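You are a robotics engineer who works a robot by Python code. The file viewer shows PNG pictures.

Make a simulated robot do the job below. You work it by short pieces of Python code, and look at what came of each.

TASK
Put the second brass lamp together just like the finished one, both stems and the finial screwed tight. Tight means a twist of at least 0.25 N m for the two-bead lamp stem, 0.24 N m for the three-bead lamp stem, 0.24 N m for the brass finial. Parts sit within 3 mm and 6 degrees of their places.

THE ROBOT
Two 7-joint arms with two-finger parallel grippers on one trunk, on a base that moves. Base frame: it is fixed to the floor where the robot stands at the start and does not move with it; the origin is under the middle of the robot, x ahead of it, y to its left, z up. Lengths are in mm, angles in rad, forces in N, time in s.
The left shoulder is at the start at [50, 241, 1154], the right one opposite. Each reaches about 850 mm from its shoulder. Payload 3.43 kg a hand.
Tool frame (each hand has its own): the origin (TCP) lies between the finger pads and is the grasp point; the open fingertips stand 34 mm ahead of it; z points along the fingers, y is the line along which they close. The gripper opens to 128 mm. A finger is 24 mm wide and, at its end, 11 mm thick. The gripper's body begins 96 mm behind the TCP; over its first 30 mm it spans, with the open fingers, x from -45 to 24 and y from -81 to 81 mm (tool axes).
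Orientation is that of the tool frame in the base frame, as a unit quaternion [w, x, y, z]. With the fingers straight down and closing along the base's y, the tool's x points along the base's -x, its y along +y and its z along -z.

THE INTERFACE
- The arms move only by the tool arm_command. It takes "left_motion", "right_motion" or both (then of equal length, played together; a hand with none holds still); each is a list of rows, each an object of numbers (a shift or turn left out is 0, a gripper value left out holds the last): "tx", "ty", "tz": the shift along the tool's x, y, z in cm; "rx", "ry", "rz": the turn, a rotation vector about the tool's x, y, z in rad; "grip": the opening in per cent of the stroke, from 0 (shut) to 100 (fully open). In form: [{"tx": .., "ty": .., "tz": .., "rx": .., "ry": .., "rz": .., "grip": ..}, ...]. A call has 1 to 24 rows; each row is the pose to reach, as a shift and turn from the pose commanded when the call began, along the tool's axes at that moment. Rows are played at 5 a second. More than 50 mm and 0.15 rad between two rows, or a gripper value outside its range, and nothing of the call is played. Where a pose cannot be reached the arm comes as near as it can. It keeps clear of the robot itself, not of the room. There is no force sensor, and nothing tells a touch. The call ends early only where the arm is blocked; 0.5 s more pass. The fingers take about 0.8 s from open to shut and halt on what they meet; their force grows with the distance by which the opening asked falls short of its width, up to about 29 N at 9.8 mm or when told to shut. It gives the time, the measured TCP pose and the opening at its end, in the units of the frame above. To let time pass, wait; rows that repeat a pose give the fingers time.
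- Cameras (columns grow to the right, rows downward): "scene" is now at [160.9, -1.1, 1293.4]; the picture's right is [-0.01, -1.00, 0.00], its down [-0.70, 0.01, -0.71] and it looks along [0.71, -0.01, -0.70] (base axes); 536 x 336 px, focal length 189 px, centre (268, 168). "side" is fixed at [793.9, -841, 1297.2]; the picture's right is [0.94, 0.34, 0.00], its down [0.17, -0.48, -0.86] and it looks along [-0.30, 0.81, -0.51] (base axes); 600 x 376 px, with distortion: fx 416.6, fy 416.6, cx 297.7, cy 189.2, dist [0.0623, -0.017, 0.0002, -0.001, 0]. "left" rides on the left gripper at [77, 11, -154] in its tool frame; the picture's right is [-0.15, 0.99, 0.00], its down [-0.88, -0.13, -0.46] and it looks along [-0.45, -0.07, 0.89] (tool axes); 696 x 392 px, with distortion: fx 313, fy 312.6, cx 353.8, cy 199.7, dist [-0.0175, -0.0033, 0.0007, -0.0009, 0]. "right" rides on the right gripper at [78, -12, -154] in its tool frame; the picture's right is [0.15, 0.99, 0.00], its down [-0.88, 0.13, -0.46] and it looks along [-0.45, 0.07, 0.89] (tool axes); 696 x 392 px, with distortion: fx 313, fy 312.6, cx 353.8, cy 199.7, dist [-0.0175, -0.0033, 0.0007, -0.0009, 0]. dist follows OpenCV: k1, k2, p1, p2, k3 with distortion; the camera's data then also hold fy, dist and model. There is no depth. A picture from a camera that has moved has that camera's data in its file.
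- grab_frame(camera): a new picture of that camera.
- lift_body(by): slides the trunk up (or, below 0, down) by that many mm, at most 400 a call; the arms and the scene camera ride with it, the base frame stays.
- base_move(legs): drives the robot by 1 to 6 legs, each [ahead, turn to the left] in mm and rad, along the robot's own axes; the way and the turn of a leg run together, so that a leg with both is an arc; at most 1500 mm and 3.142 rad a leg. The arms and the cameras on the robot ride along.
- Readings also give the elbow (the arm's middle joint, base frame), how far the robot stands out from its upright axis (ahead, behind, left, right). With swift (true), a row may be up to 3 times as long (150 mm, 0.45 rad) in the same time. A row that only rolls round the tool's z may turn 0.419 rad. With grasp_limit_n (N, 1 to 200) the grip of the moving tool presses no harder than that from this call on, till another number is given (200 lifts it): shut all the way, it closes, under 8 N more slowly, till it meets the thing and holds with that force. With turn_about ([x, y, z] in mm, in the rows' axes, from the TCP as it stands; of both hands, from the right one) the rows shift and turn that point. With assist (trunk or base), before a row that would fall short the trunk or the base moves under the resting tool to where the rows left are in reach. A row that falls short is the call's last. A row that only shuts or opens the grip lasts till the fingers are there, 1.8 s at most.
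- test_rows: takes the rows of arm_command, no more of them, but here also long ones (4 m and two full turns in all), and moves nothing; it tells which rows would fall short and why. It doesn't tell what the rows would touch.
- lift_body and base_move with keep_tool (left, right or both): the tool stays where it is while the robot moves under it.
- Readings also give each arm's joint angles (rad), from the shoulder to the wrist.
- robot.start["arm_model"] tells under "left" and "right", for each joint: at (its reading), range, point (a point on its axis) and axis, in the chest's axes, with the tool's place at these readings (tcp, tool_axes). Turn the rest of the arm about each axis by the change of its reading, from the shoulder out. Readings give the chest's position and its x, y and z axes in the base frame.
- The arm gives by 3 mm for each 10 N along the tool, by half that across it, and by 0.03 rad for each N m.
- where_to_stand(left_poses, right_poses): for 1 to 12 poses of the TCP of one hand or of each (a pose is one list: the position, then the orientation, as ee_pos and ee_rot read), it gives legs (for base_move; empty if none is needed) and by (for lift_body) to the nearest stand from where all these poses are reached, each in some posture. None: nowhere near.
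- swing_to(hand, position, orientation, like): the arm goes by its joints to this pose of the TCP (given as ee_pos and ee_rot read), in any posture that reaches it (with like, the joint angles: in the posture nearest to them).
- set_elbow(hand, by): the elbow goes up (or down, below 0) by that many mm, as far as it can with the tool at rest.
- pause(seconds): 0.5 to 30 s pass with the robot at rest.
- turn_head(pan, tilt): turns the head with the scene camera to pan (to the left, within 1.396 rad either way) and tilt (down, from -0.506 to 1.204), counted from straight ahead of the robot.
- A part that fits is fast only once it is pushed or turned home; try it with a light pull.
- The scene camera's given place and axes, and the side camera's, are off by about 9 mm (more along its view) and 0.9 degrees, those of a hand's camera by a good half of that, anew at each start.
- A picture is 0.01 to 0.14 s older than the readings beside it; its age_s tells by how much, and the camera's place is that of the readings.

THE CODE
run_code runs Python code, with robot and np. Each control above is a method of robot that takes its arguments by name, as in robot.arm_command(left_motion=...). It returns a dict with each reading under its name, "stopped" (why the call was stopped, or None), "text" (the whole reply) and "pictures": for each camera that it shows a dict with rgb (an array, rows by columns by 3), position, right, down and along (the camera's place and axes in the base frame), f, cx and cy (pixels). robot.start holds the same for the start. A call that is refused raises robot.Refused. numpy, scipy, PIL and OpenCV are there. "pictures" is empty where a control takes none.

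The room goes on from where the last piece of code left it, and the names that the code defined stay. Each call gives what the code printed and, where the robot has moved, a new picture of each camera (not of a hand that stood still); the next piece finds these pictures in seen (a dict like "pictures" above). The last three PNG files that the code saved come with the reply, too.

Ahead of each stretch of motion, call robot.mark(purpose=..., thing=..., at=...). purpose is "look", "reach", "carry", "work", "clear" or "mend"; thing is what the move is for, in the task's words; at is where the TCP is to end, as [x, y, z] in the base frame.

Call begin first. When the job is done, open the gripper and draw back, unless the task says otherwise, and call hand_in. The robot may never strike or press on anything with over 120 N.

Request:
begin()

```text
The code runs in /workdir/runs/start0.
time_s: 0.0
left_ee_pos: [335.0, 164.5, 1075.9]
left_ee_rot: [0.0, -0.001, 1.0, 0.0]
left_opening: 128.0
left_joint angles: [1.672, 0.731, -1.105, 2.115, -1.206, 1.976, -1.662]
left_elbow: [291.5, 435.2, 1186.5]
right_ee_pos: [425.4, -113.5, 1050.9]
right_ee_rot: [0.0, 0.0, 1.0, 0.0]
right_opening: 128.1
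right_joint angles: [1.684, 0.527, -1.29, 1.766, -1.401, 1.881, -1.861]
right_elbow: [323.9, -379.1, 1191.6]
trunk travel left (down, up): [-325.0, 76.0]
robot x, y, heading: [1.7, 0.1, -0.001]
stands out: [471.0, 280.0, 504.0, 445.0]
chest position: [-0.3, -0.6, 1153.7]
chest axes: [[1.0, 0.0, 0.0], [0.0, 1.0, 0.0], [0.0, 0.0, 1.0]]
head pan, tilt: [-0.012, 0.775]
at 0 s; pictures: scene, right, left, side
```

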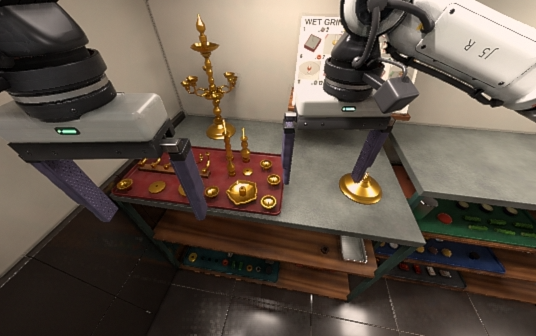

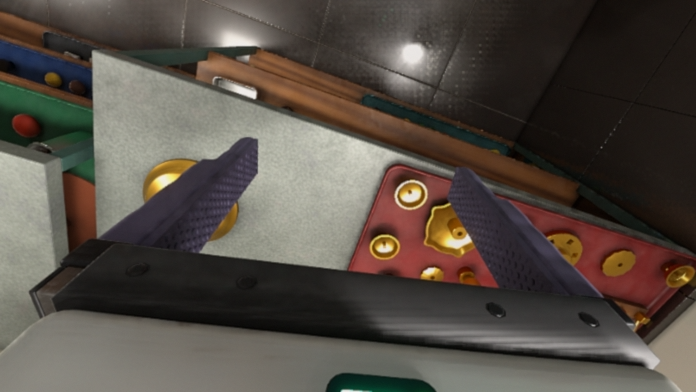

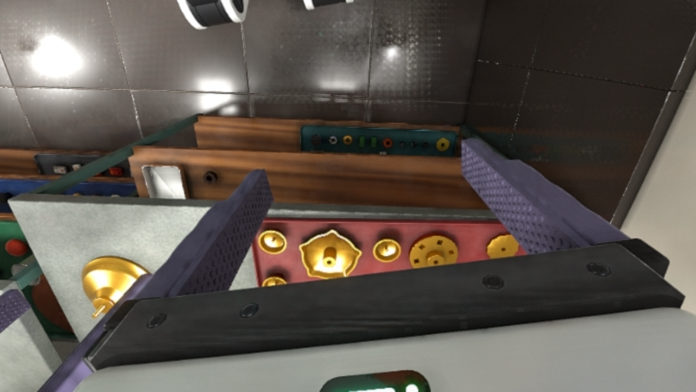

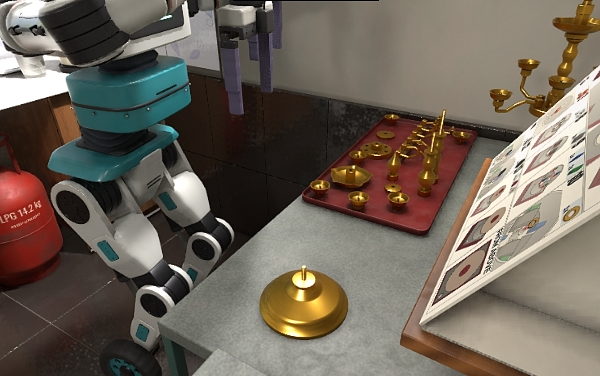

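```python
from PIL import Image
import cv2, json
print(robot.start.keys())
for k,v in robot.start.items():
    if k not in('pictures','text'): print(k, v)
P=robot.start['pictures']
for k,p in P.items():
    print(k,{a:b for a,b in p.items() if a!='rgb'})
def up(rgb,box=None,s=4,name='a.png'):
    im=Image.fromarray(rgb)
    if box: im=im.crop(box)
    im=im.resize((int(im.width*s),int(im.height*s)),Image.LANCZOS); im.save(name)
up(P['scene']['rgb'],(100,0,400,230),5,'a.png')
up(P['side']['rgb'],(280,0,600,250),5,'b.png')
```

```text
dict_keys(['stopped', 'text', 'time_s', 'left_ee_pos', 'left_ee_rot', 'left_opening', 'left_joint angles', 'left_elbow', 'right_ee_pos', 'right_ee_rot', 'right_opening', 'right_joint angles', 'right_elbow', 'trunk travel left (down, up)', 'robot x, y, heading', 'stands out', 'chest position', 'chest axes', 'head pan, tilt', 'pictures', 'arm_model'])
stopped None
time_s 0.0
left_ee_pos [335.0, 164.5, 1075.9]
left_ee_rot [0.0, -0.001, 1.0, 0.0]
left_opening 128.0
left_joint angles [1.672, 0.731, -1.105, 2.115, -1.206, 1.976, -1.662]
left_elbow [291.5, 435.2, 1186.5]
right_ee_pos [425.4, -113.5, 1050.9]
right_ee_rot [0.0, 0.0, 1.0, 0.0]
right_opening 128.1
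right_joint angles [1.684, 0.527, -1.29, 1.766, -1.401, 1.881, -1.861]
right_elbow [323.9, -379.1, 1191.6]
trunk travel left (down, up) [-325.0, 76.0]
robot x, y, heading [1.7, 0.1, -0.001]
stands out [471.0, 280.0, 504.0, 445.0]
chest position [-0.3, -0.6, 1153.7]
chest axes [[1.0, 0.0, 0.0], [0.0, 1.0, 0.0], [0.0, 0.0, 1.0]]
head pan, tilt [-0.012, 0.775]
arm_model {'left': {'at': [1.67255, 0.73077, -1.10514, 2.11464, -1.20637, 1.97589, -1.66225], 'range': [[-1.15192, 2.96706], [-0.40143, 2.56563], [-2.56563, 2.56563], [0.03491, 2.51327], [-2.86234, 2.86234], [-2.00713, 2.00713], [-3.00197, 3.00197]], 'point': [[50.0, 176.8, 0.0], [50.0, 241.2, 0.0], [118.9, 303.2, 7.0], [290.6, 434.8, 33.6], [317.1, 351.5, 78.0], [334.5, 164.9, 158.6], [334.5, 164.8, 103.6]], 'axis': [[0.0, -1.0, 0.0], [-0.1015, 0.0, 0.9948], [-0.7408, -0.6675, -0.0756], [0.3889, -0.3344, -0.8584], [-0.0854, 0.9147, -0.395], [0.9957, 0.0928, -0.0003], [0.0002, 0.0009, 1.0]], 'slides': [False, False, False, False, False, False, False], 'tcp': [334.5, 164.7, -77.4], 'tool_axes': [[-1.0, -0.0015, 0.0002], [-0.0015, 1.0, -0.0009], [-0.0002, -0.0009, -1.0]]}, 'right': {'at': [1.68494, 0.52622, -1.2891, 1.76575, -1.4008, 1.88146, -1.86122], 'range': [[-1.15192, 2.96706], [-0.40143, 2.56563], [-2.56563, 2.56563], [0.03491, 2.51327], [-2.86234, 2.86234], [-2.00713, 2.00713], [-3.00197, 3.00197]], 'point': [[50.0, -176.7, 0.0], [50.0, -241.1, 0.0], [129.9, -287.9, 9.2], [325.3, -380.2, 37.2], [370.0, -299.3, 69.7], [425.7, -113.2, 132.1], [425.7, -113.2, 77.1]], 'axis': [[0.0, -1.0, 0.0], [0.1139, 0.0, -0.9935], [0.8591, -0.5023, 0.0985], [-0.2482, -0.2404, 0.9384], [0.2727, 0.9122, 0.3058], [-0.9581, 0.2864, 0.0003], [-0.0002, 0.0002, -1.0]], 'slides': [False, False, False, False, False, False, False], 'tcp':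 [425.6, -113.2, -103.9], 'tool_axes': [[-1.0, 0.0, 0.0002], [0.0, 1.0, 0.0002], [-0.0002, 0.0002, -1.0]]}}
scene {'position': array([ 1.6090e+02, -1.1000e+00,  1.2934e+03]), 'right': array([-0.0125, -0.9999,  0.    ]), 'down': array([-0.6999,  0.0087, -0.7142]), 'along': array([ 0.7142, -0.0089, -0.6999]), 'f': 188.8, 'cx': 268.0, 'cy': 168.0, 'age_s': 0.032}
right {'position': array([ 347.9, -123.4, 1204.3]), 'right': array([-1.467e-01,  9.892e-01,  8.000e-04]), 'down': array([0.8806, 0.1302, 0.4556]), 'along': array([ 0.4505,  0.0675, -0.8902]), 'f': 313.0, 'cx': 353.8, 'cy': 199.7, 'fy': 312.6, 'dist': array([-0.0175, -0.0033,  0.0007, -0.0009,  0.    ]), 'model': 'radial', 'age_s': 0.025}
left {'position': array([ 257.4,  175.2, 1229.6]), 'right': array([ 0.1445,  0.9895, -0.0019]), 'down': array([ 0.8813, -0.1279,  0.4549]), 'along': array([ 0.4498, -0.0675, -0.8905]), 'f': 313.0, 'cx': 353.8, 'cy': 199.7, 'fy': 312.6, 'dist': array([-0.0175, -0.0033,  0.0007, -0.0009,  0.    ]), 'model': 'radial', 'age_s': 0.034}
side {'position': array([ 793.9, -841. , 1297.2]), 'right': array([0.9392, 0.3435, 0.    ]), 'down': array([ 0.1749, -0.4781, -0.8607]), 'along': array([-0.2957,  0.8084, -0.5091]), 'f': 416.6, 'cx': 297.7, 'cy': 189.2, 'fy': 416.6, 'dist': array([ 0.0623, -0.017 ,  0.0002, -0.001 ,  0.    ]), 'model': 'radial', 'age_s': 0.047}
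at 0 s; pictures: a.png, b.png
```

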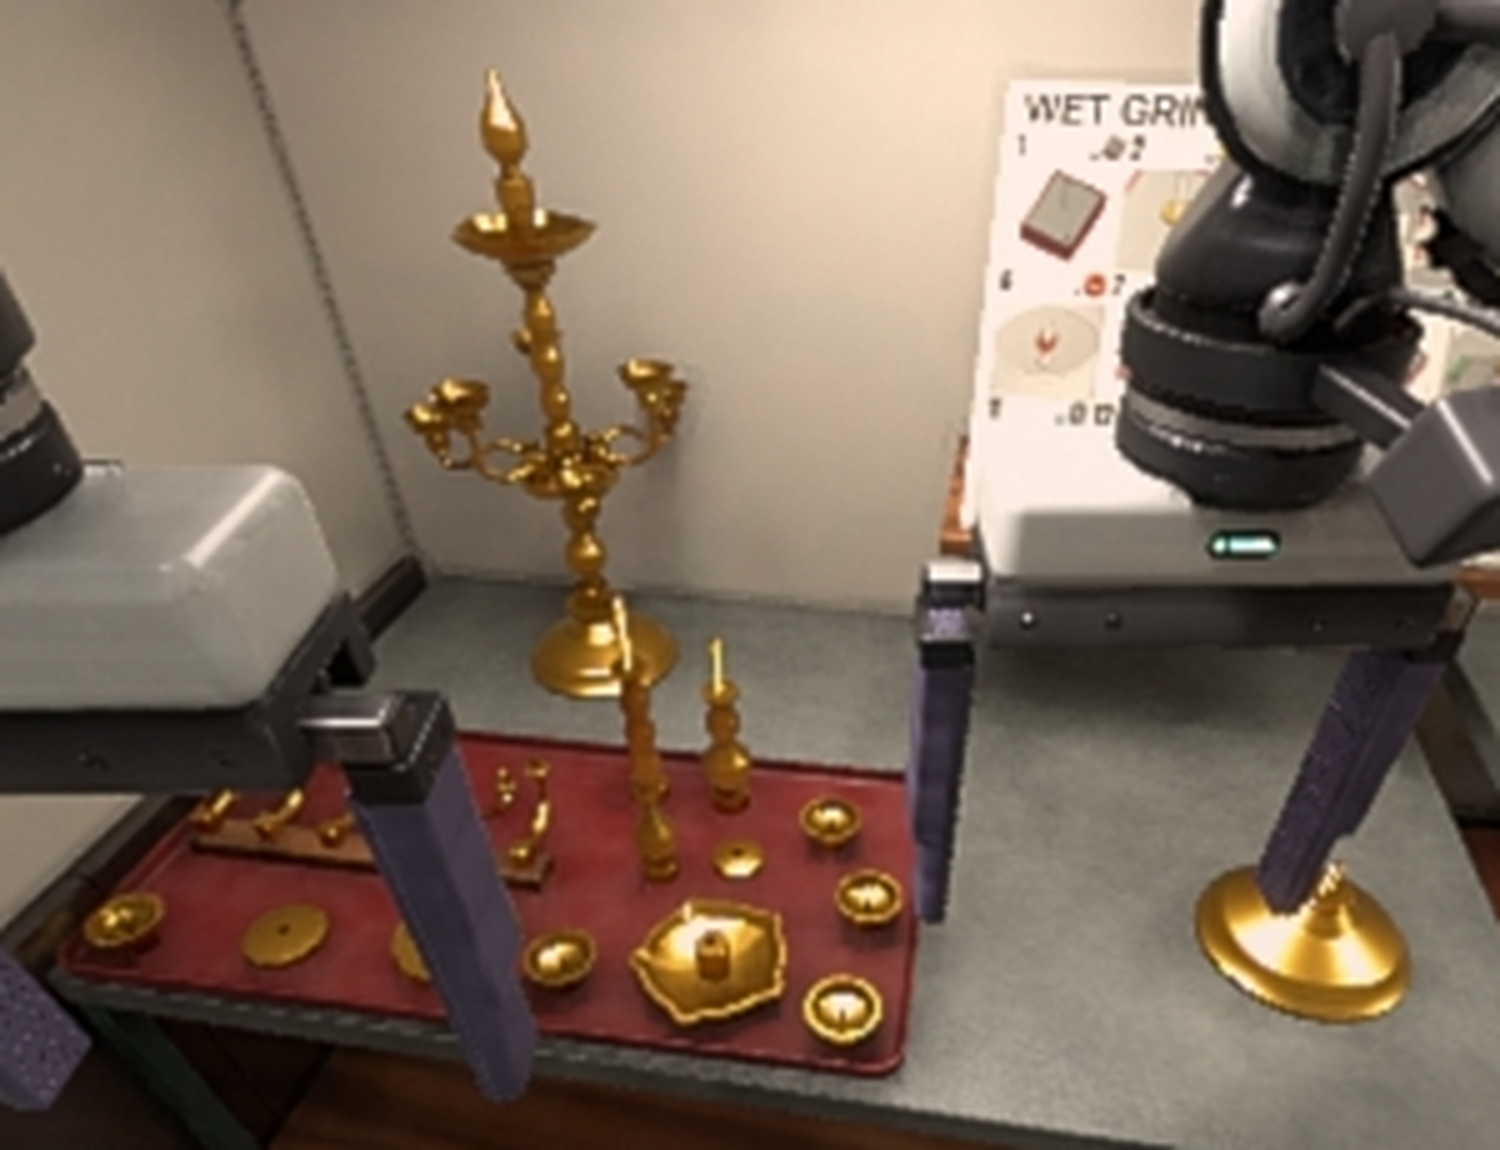

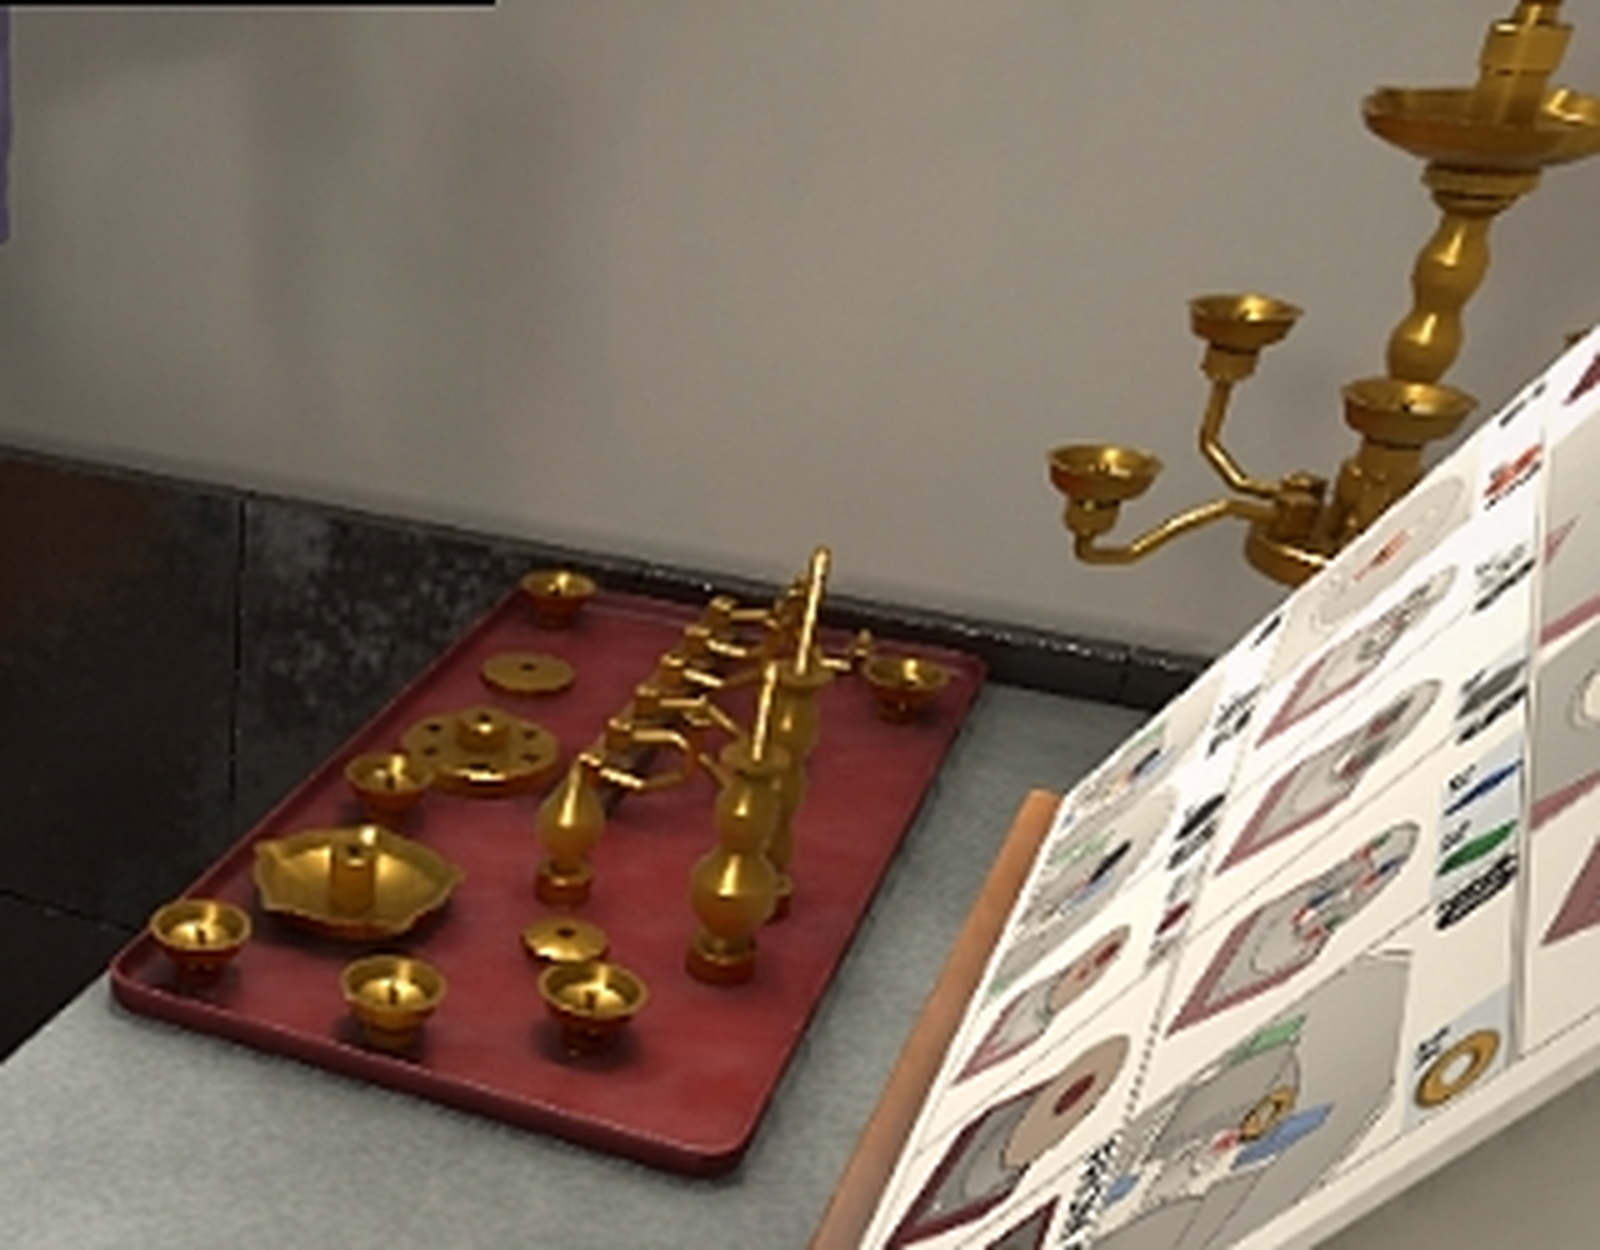

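```python
from scipy.spatial.transform import Rotation as Rot
def camR(p): return np.array([p['right'],p['down'],p['along']],float).T
def Kd(p):
    K=np.array([[p['f'],0,p['cx']],[0,p.get('fy',p['f']),p['cy']],[0,0,1.]])
    return K,np.array(p.get('dist',np.zeros(5)),float)
def ray(p,u,v):
    K,d=Kd(p)
    x=cv2.undistortPoints(np.array([[[u,v]]],float),K,d)[0,0]
    r=camR(p)@np.array([x[0],x[1],1]); return np.array(p['position'],float),r/np.linalg.norm(r)
def onz(p,u,v,z):
    o,r=ray(p,u,v); return o+r*(z-o[2])/r[2]
def proj(p,X):
    X=np.atleast_2d(np.array(X,float)); K,d=Kd(p)
    c=(X-p['position'])@camR(p)
    return cv2.projectPoints(c,np.zeros(3),np.zeros(3),K,d)[0][:,0]
def tri(*obs):
    A=np.zeros((3,3));b=np.zeros(3);rs=[]
    for p,u,v in obs:
        o,r=ray(p,u,v);M=np.eye(3)-np.outer(r,r);A+=M;b+=M@o;rs.append((o,M))
    X=np.linalg.solve(A,b)
    return X,[round(float(np.linalg.norm(M@(X-o))),1) for o,M in rs]
S,D,L0,R0=P['scene'],P['side'],P['left'],P['right']
def sc(x,y): return (S,100+x/5-.5,y/5-.5)
def sd(x,y): return (D,280+x/5-.5,y/5-.5)
for n,a,b in [('stem2 tip',(716,640),(773,665)),('stem3 tip',(617,598),(822,550)),('washer',(738,852),(566,933)),('dish boss',(712,940),(353,850)),('cup fr',(843,1005),(200,925)),('cup r',(868,895),(393,985)),('cup br',(830,818),(593,985)),('disc',(283,930),(528,667)),('cup l',(124,918),(557,583))]:
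    print(n,tri(sc(*a),sd(*b)))
up(L0['rgb'],(230,190,560,300),4.5,'a.png')
up(R0['rgb'],(330,150,696,340),4,'b.png')
up(D['rgb'],(140,200,440,376),5,'c.png')
```

```text
stem2 tip (array([776.01353499,  89.15269049, 916.51798856]), [10.3, 10.3])
stem3 tip (array([787.29360625, 159.73906331, 946.72670092]), [11.2, 11.2])
washer (array([700.97808435,  80.13360962, 767.54251793]), [10.3, 10.3])
dish boss (array([589.36724659,  88.66984043, 791.1047882 ]), [9.2, 9.2])
cup fr (array([535.81995613,  -1.66900021, 786.37136943]), [8.6, 8.6])
cup r (array([636.27363521, -21.50896898, 783.98985125]), [8.8, 8.8])
cup br (array([722.71334134,   6.70374809, 783.96188298]), [10.7, 10.7])
disc (array([624.96195244, 410.94836649, 766.55756091]), [10.5, 10.5])
cup l (array([623.74892476, 518.44814148, 783.54871117]), [11.0, 11.0])
at 0 s; pictures: a.png, b.png, c.png
```

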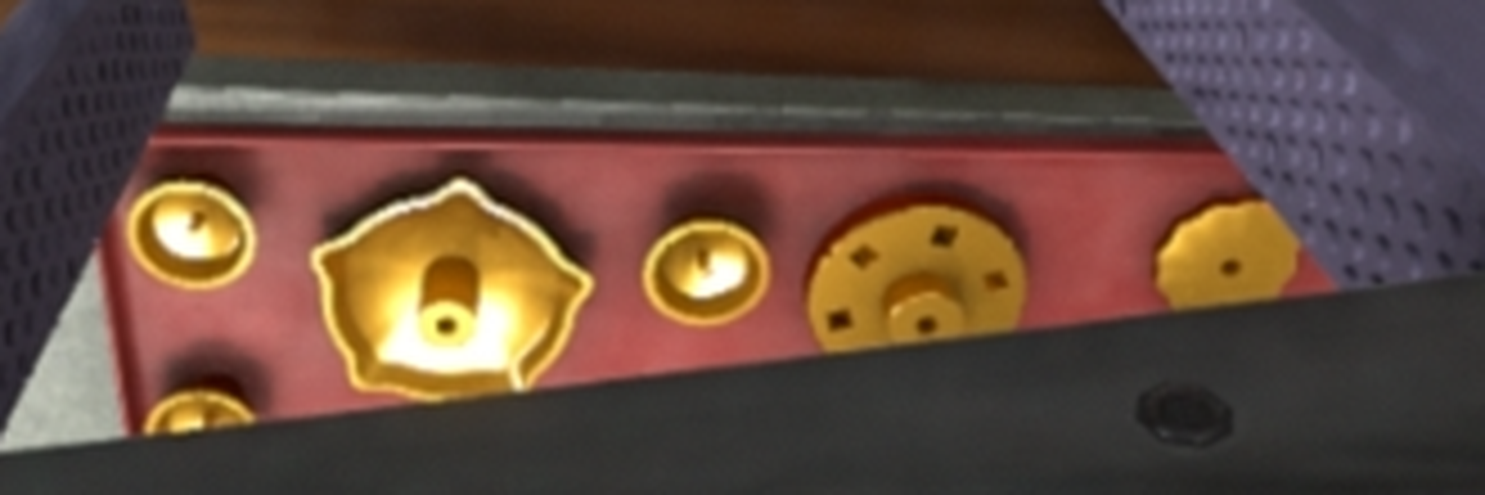

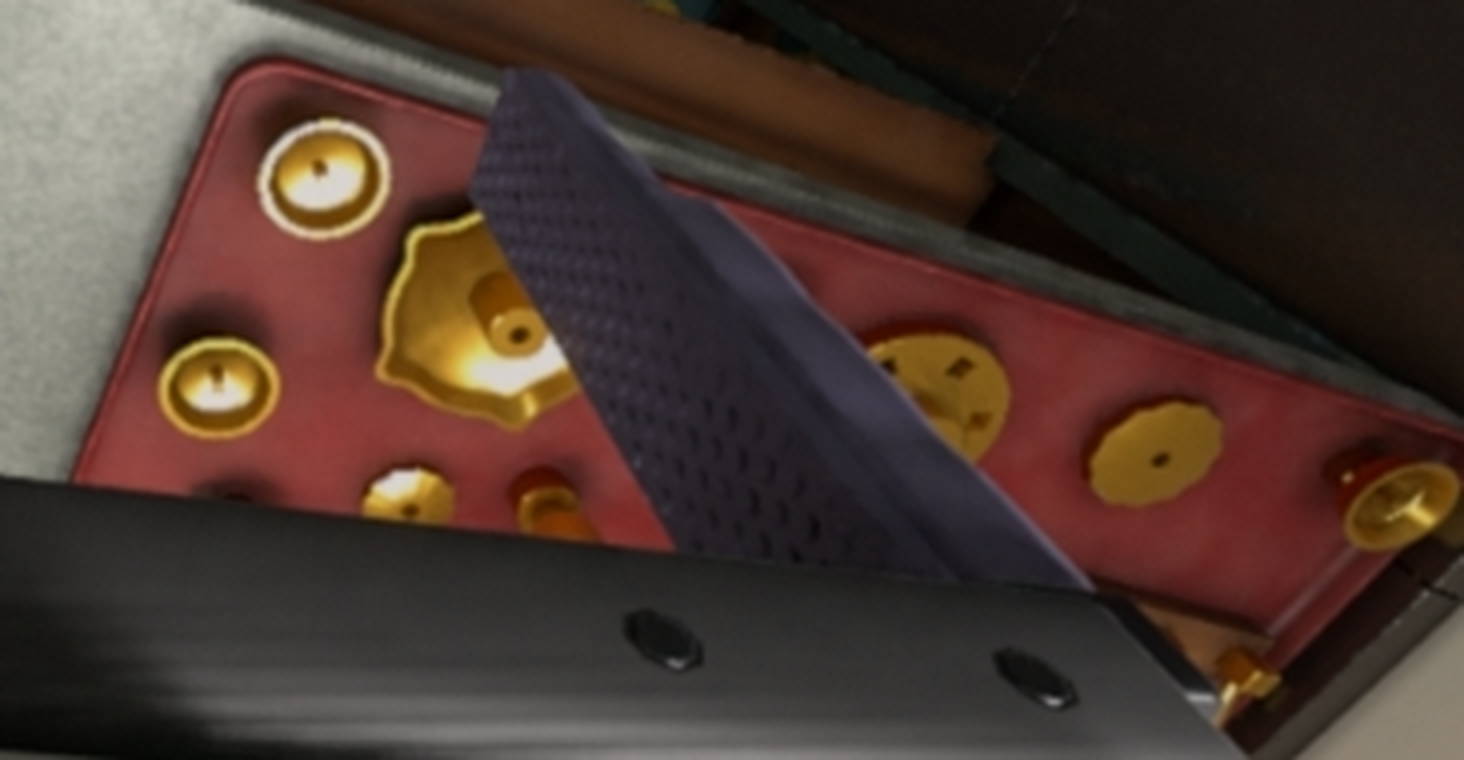

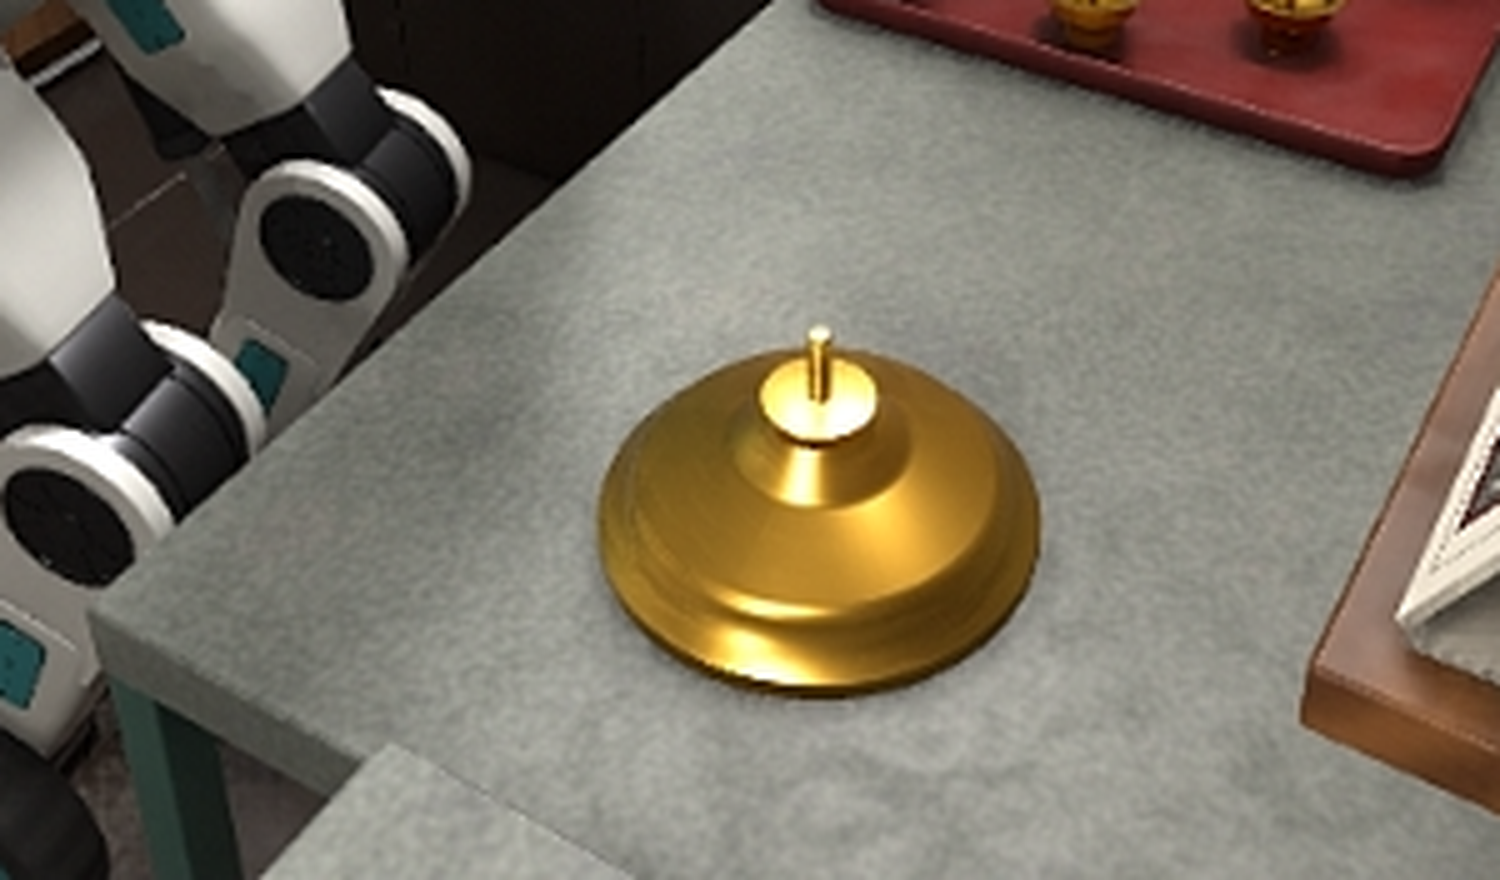

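```python
np.set_printoptions(precision=1,suppress=True,linewidth=150)
def l0(x,y): return (L0,230+x/4.5-.5,190+y/4.5-.5)
def r0(x,y): return (R0,330+x/4-.5,150+y/4-.5)
print('cup fr',tri(l0(192,235),r0(324,180)))
print('dish boss',tri(l0(446,326),r0(519,334)))
print('disc',tri(l0(1231,267),r0(1160,459)))
print('cup fr',tri(l0(192,235),r0(324,180),sd(200,925)))
print('dish boss',tri(l0(446,326),r0(519,334),sd(353,850)))
print('disc',tri(l0(1231,267),r0(1160,459),sd(528,667)))
for z in (750,):
    print('table corner R front',onz(S,425,245,z),onz(D,157,322,z),onz(R0,93,50,z),onz(L0,9,198,z))
    print('table front left',onz(S,115,198,z),onz(S,280,222,z))
    print('base',onz(S,361,188,z),onz(D,304,305,z),onz(R0,190,199,z))
    print('base edge',onz(D,259.5,304,z),onz(D,348,304,z))
    print('fin lamp base',onz(S,221,131,z))
    print('back wall',onz(S,186,116,z),onz(S,280,122,z))
    print('stand corner',onz(D,400,343,z),onz(D,486,162,z+20))
print('finished dish boss',tri(sc(515,175),sd(1530,25)))
print('finished cup',tri(sc(428,412),sd(1105,462)),tri(sc(461,388),sd(1245,308)),tri(sc(461,388),sd(1105,462)),tri(sc(428,412),sd(1245,308)))
print('stud top',tri((D,140+820/5-.5,200+332/5-.5),(L0,95,316)))
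fr=[robot.grab_frame(camera='scene')['pictures']['scene']['rgb'] for i in range(6)]
m=np.mean(fr,0).astype(np.uint8)
up(m,(170,5,260,150),9,'a.png')
fr=[robot.grab_frame(camera='side')['pictures']['side']['rgb'] for i in range(6)]
m=np.mean(fr,0).astype(np.uint8)
up(m,(480,0,600,125),10,'b.png')
up(m,(370,100,480,180),12,'c.png')
```

```text
cup fr (array([540.3,  -8.7, 785.3]), [1.3, 1.3])
dish boss (array([591.6,  80.7, 792.3]), [1.1, 1.1])
disc (array([622.4, 389.7, 775.3]), [0.1, 0.1])
cup fr (array([539.8,  -6.8, 791.4]), [1.6, 4.9, 5.9])
dish boss (array([592.3,  82.1, 796.6]), [2.2, 4.9, 7.0])
disc (array([627.2, 393.6, 775.7]), [5.0, 4.4, 9.1])
table corner R front [ 390.3 -459.9  750. ] [ 405.5 -459.6  750. ] [ 406.9 -464.2  750. ] [ 408.5 -462.   750. ]
table front left [570.5 535.2 750. ] [469.3 -43.1 750. ]
base [ 605.  -351.8  750. ] [ 623.2 -342.   750. ] [ 615.6 -353.9  750. ]
base edge [ 549.1 -366.5  750. ] [ 694.8 -313.2  750. ]
fin lamp base [990.1 230.2 750. ]
back wall [1146.2  455.7  750. ] [1074.3  -78.2  750. ]
stand corner [ 791.5 -364.3  750. ] [925.3 313.3 770. ]
finished dish boss (array([1016.1,  233.3, 1166.7]), [10.6, 10.6])
finished cup (array([920.8, 306.9, 993.4]), [25.6, 25.6]) (array([ 952.5,  292.8, 1037.9]), [10.9, 10.9]) (array([ 918. ,  274.3, 1007.5]), [30.1, 30.1]) (array([ 955.5,  325.9, 1024.8]), [16.9, 16.9])
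stud top (array([ 620.2, -341.8,  837.2]), [1.2, 1.2])
at 0 s; pictures: a.png, b.png, c.png
```

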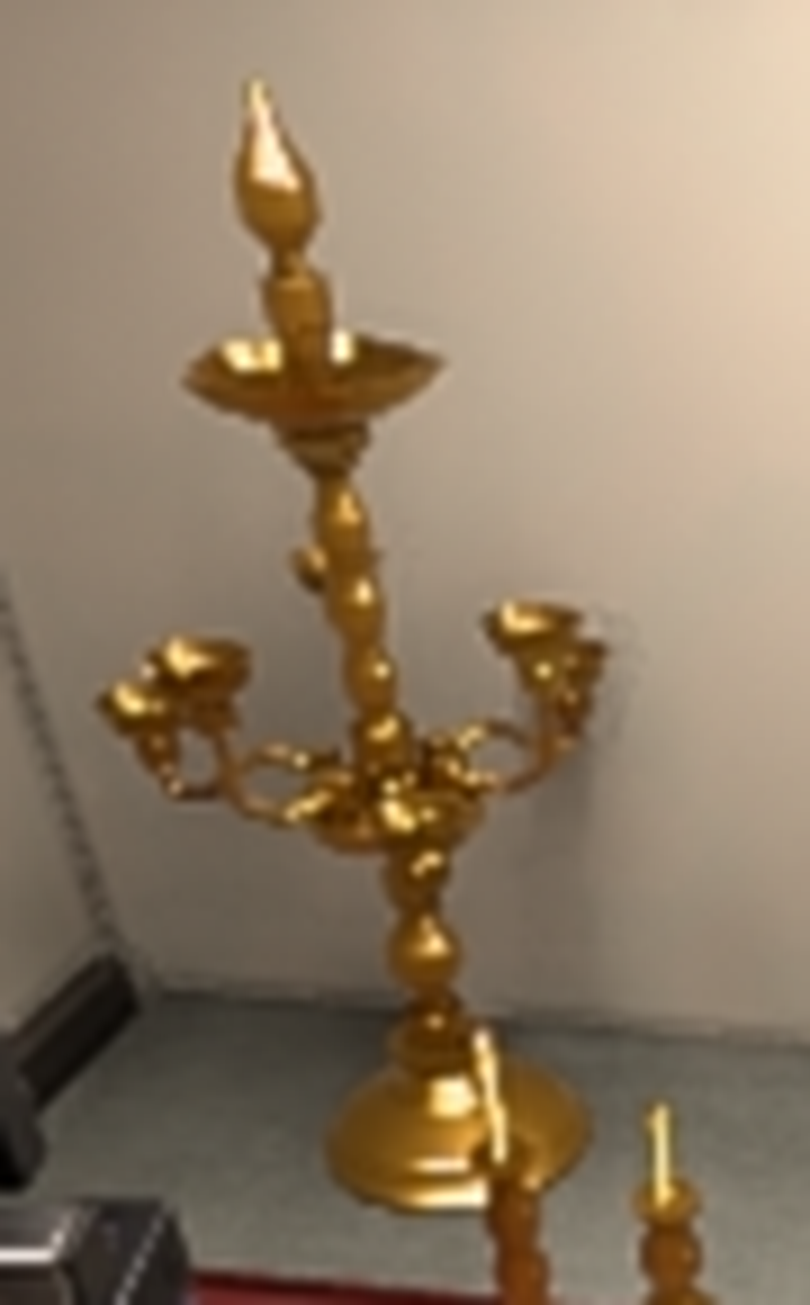

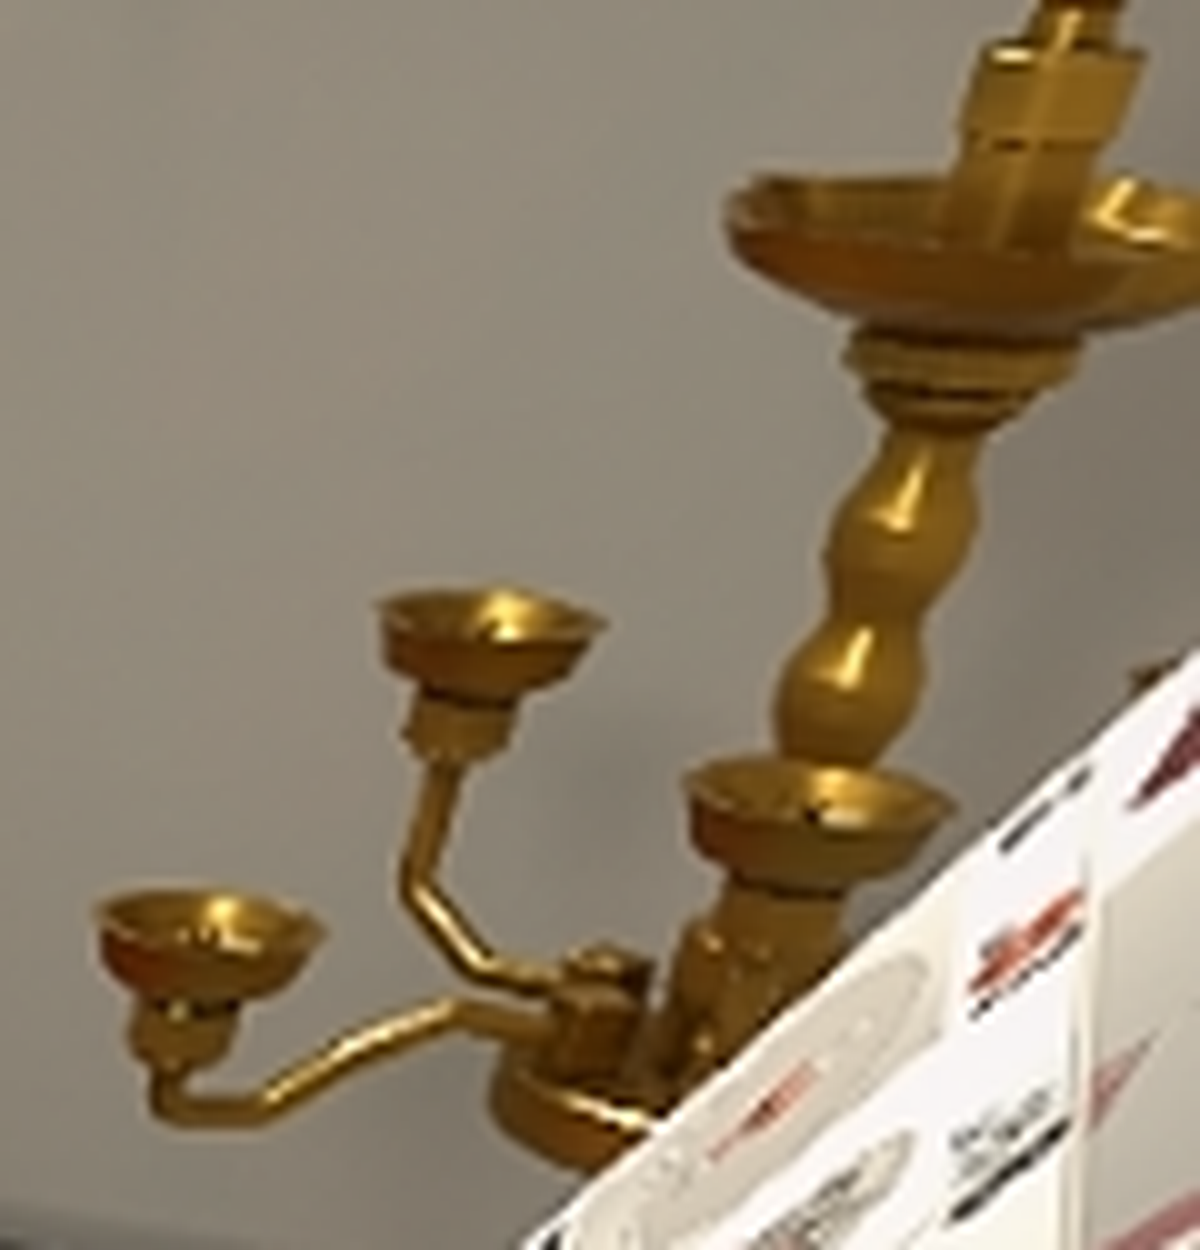

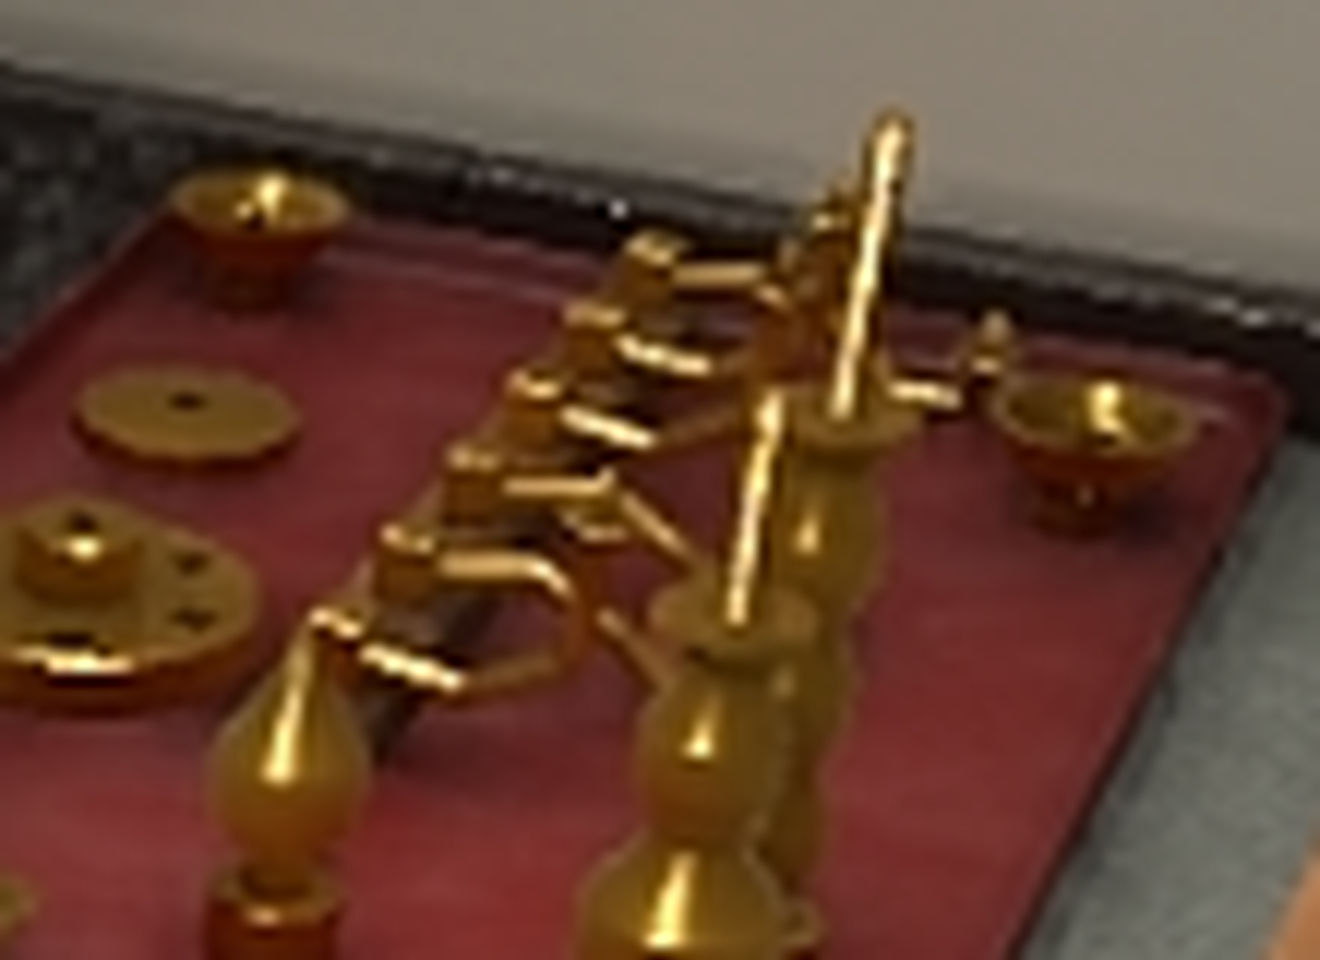

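```python
print('knee R?',tri((D,155,302),(L0,186,5)))
for y in (-200,-150,-100):
    for nm,(u,v) in dict(kneeR=(154,302),kneeRfront=(172,300),wheel=(125,368),wheelfront=(161,368),hip=(82,205)).items():
        o,r=ray(D,u,v); print(y,nm,o+r*(y-o[1])/r[1])
for y in (60,100,150):
    for nm,(u,v) in dict(kneeL=(203,248),kneeLfront=(233,232)).items():
        o,r=ray(D,u,v); print(y,nm,o+r*(y-o[1])/r[1])
for z in (300,400,500):
    print(z,onz(L0,195,29,z),onz(L0,243,22,z),onz(L0,305,10,z),onz(L0,353,2,z))
print('shelf corner',tri((L0,128,160),(R0,196,62)),tri((L0,194,120),(R0,250,50)))
print('wall floor line',onz(L0,696,75,0),onz(L0,612,225,0),onz(S,0,275,0),onz(S,110,205,0))
print('wall top edge', onz(D,330,97,750),onz(D,478,134,750))
up(D['rgb'],(0,0,300,376),3,'a.png')
up(L0['rgb'],(0,0,696,240),2.2,'b.png')
```

```text
knee R? (array([ 131.1, -180.3,  431.6]), [0.6, 0.6])
-200 kneeR [ 146.7 -200.   456.1]
-200 kneeRfront [ 208.1 -200.   484.1]
-200 wheel [ -32.8 -200.   103.7]
-200 wheelfront [ 115.8 -200.   169.8]
-200 hip [  -5.2 -200.   733.7]
-150 kneeR [  96.2 -150.   390.5]
-150 kneeRfront [ 162.4 -150.   420.7]
-150 wheel [ -97.3 -150.    10.7]
-150 wheelfront [  62.9 -150.    81.8]
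-150 hip [ -67.6 -150.   689.8]
-100 kneeR [  45.8 -100.   324.8]
-100 kneeRfront [ 116.7 -100.   357.3]
-100 wheel [-161.8 -100.   -82.4]
-100 wheelfront [  10.  -100.    -6.1]
-100 hip [-129.9 -100.   645.8]
60 kneeL [137.3  60.  441.8]
60 kneeLfront [253.9  60.  535.1]
100 kneeL [108.2 100.  403.8]
100 kneeLfront [229.9 100.  501.3]
150 kneeL [ 71.8 150.  356.4]
150 kneeLfront [200. 150. 459.]
300 [ 166.9 -235.4  300. ] [ 170.6 -105.2  300. ] [168.1  60.3 300. ] [168.5 184.6 300. ]
400 [ 176.6 -191.2  400. ] [179.9 -75.  400. ] [177.7  72.7 400. ] [178.  183.6 400. ]
500 [ 186.3 -147.   500. ] [189.3 -44.8 500. ] [187.3  85.1 500. ] [187.6 182.6 500. ]
shelf corner (array([ 444.6, -463.8,  446.2]), [4.3, 4.3]) (array([ 428.5, -458.7,   55.6]), [3.5, 3.5])
wall floor line [ 539.9 1435.4    0. ] [1182.2 1256.5    0. ] [ 553.5 1656.1    0. ] [1065.7 1276.5    0. ]
wall top edge [345.4 771.2 750. ] [909.4 565.1 750. ]
at 0 s; pictures: a.png, b.png
```

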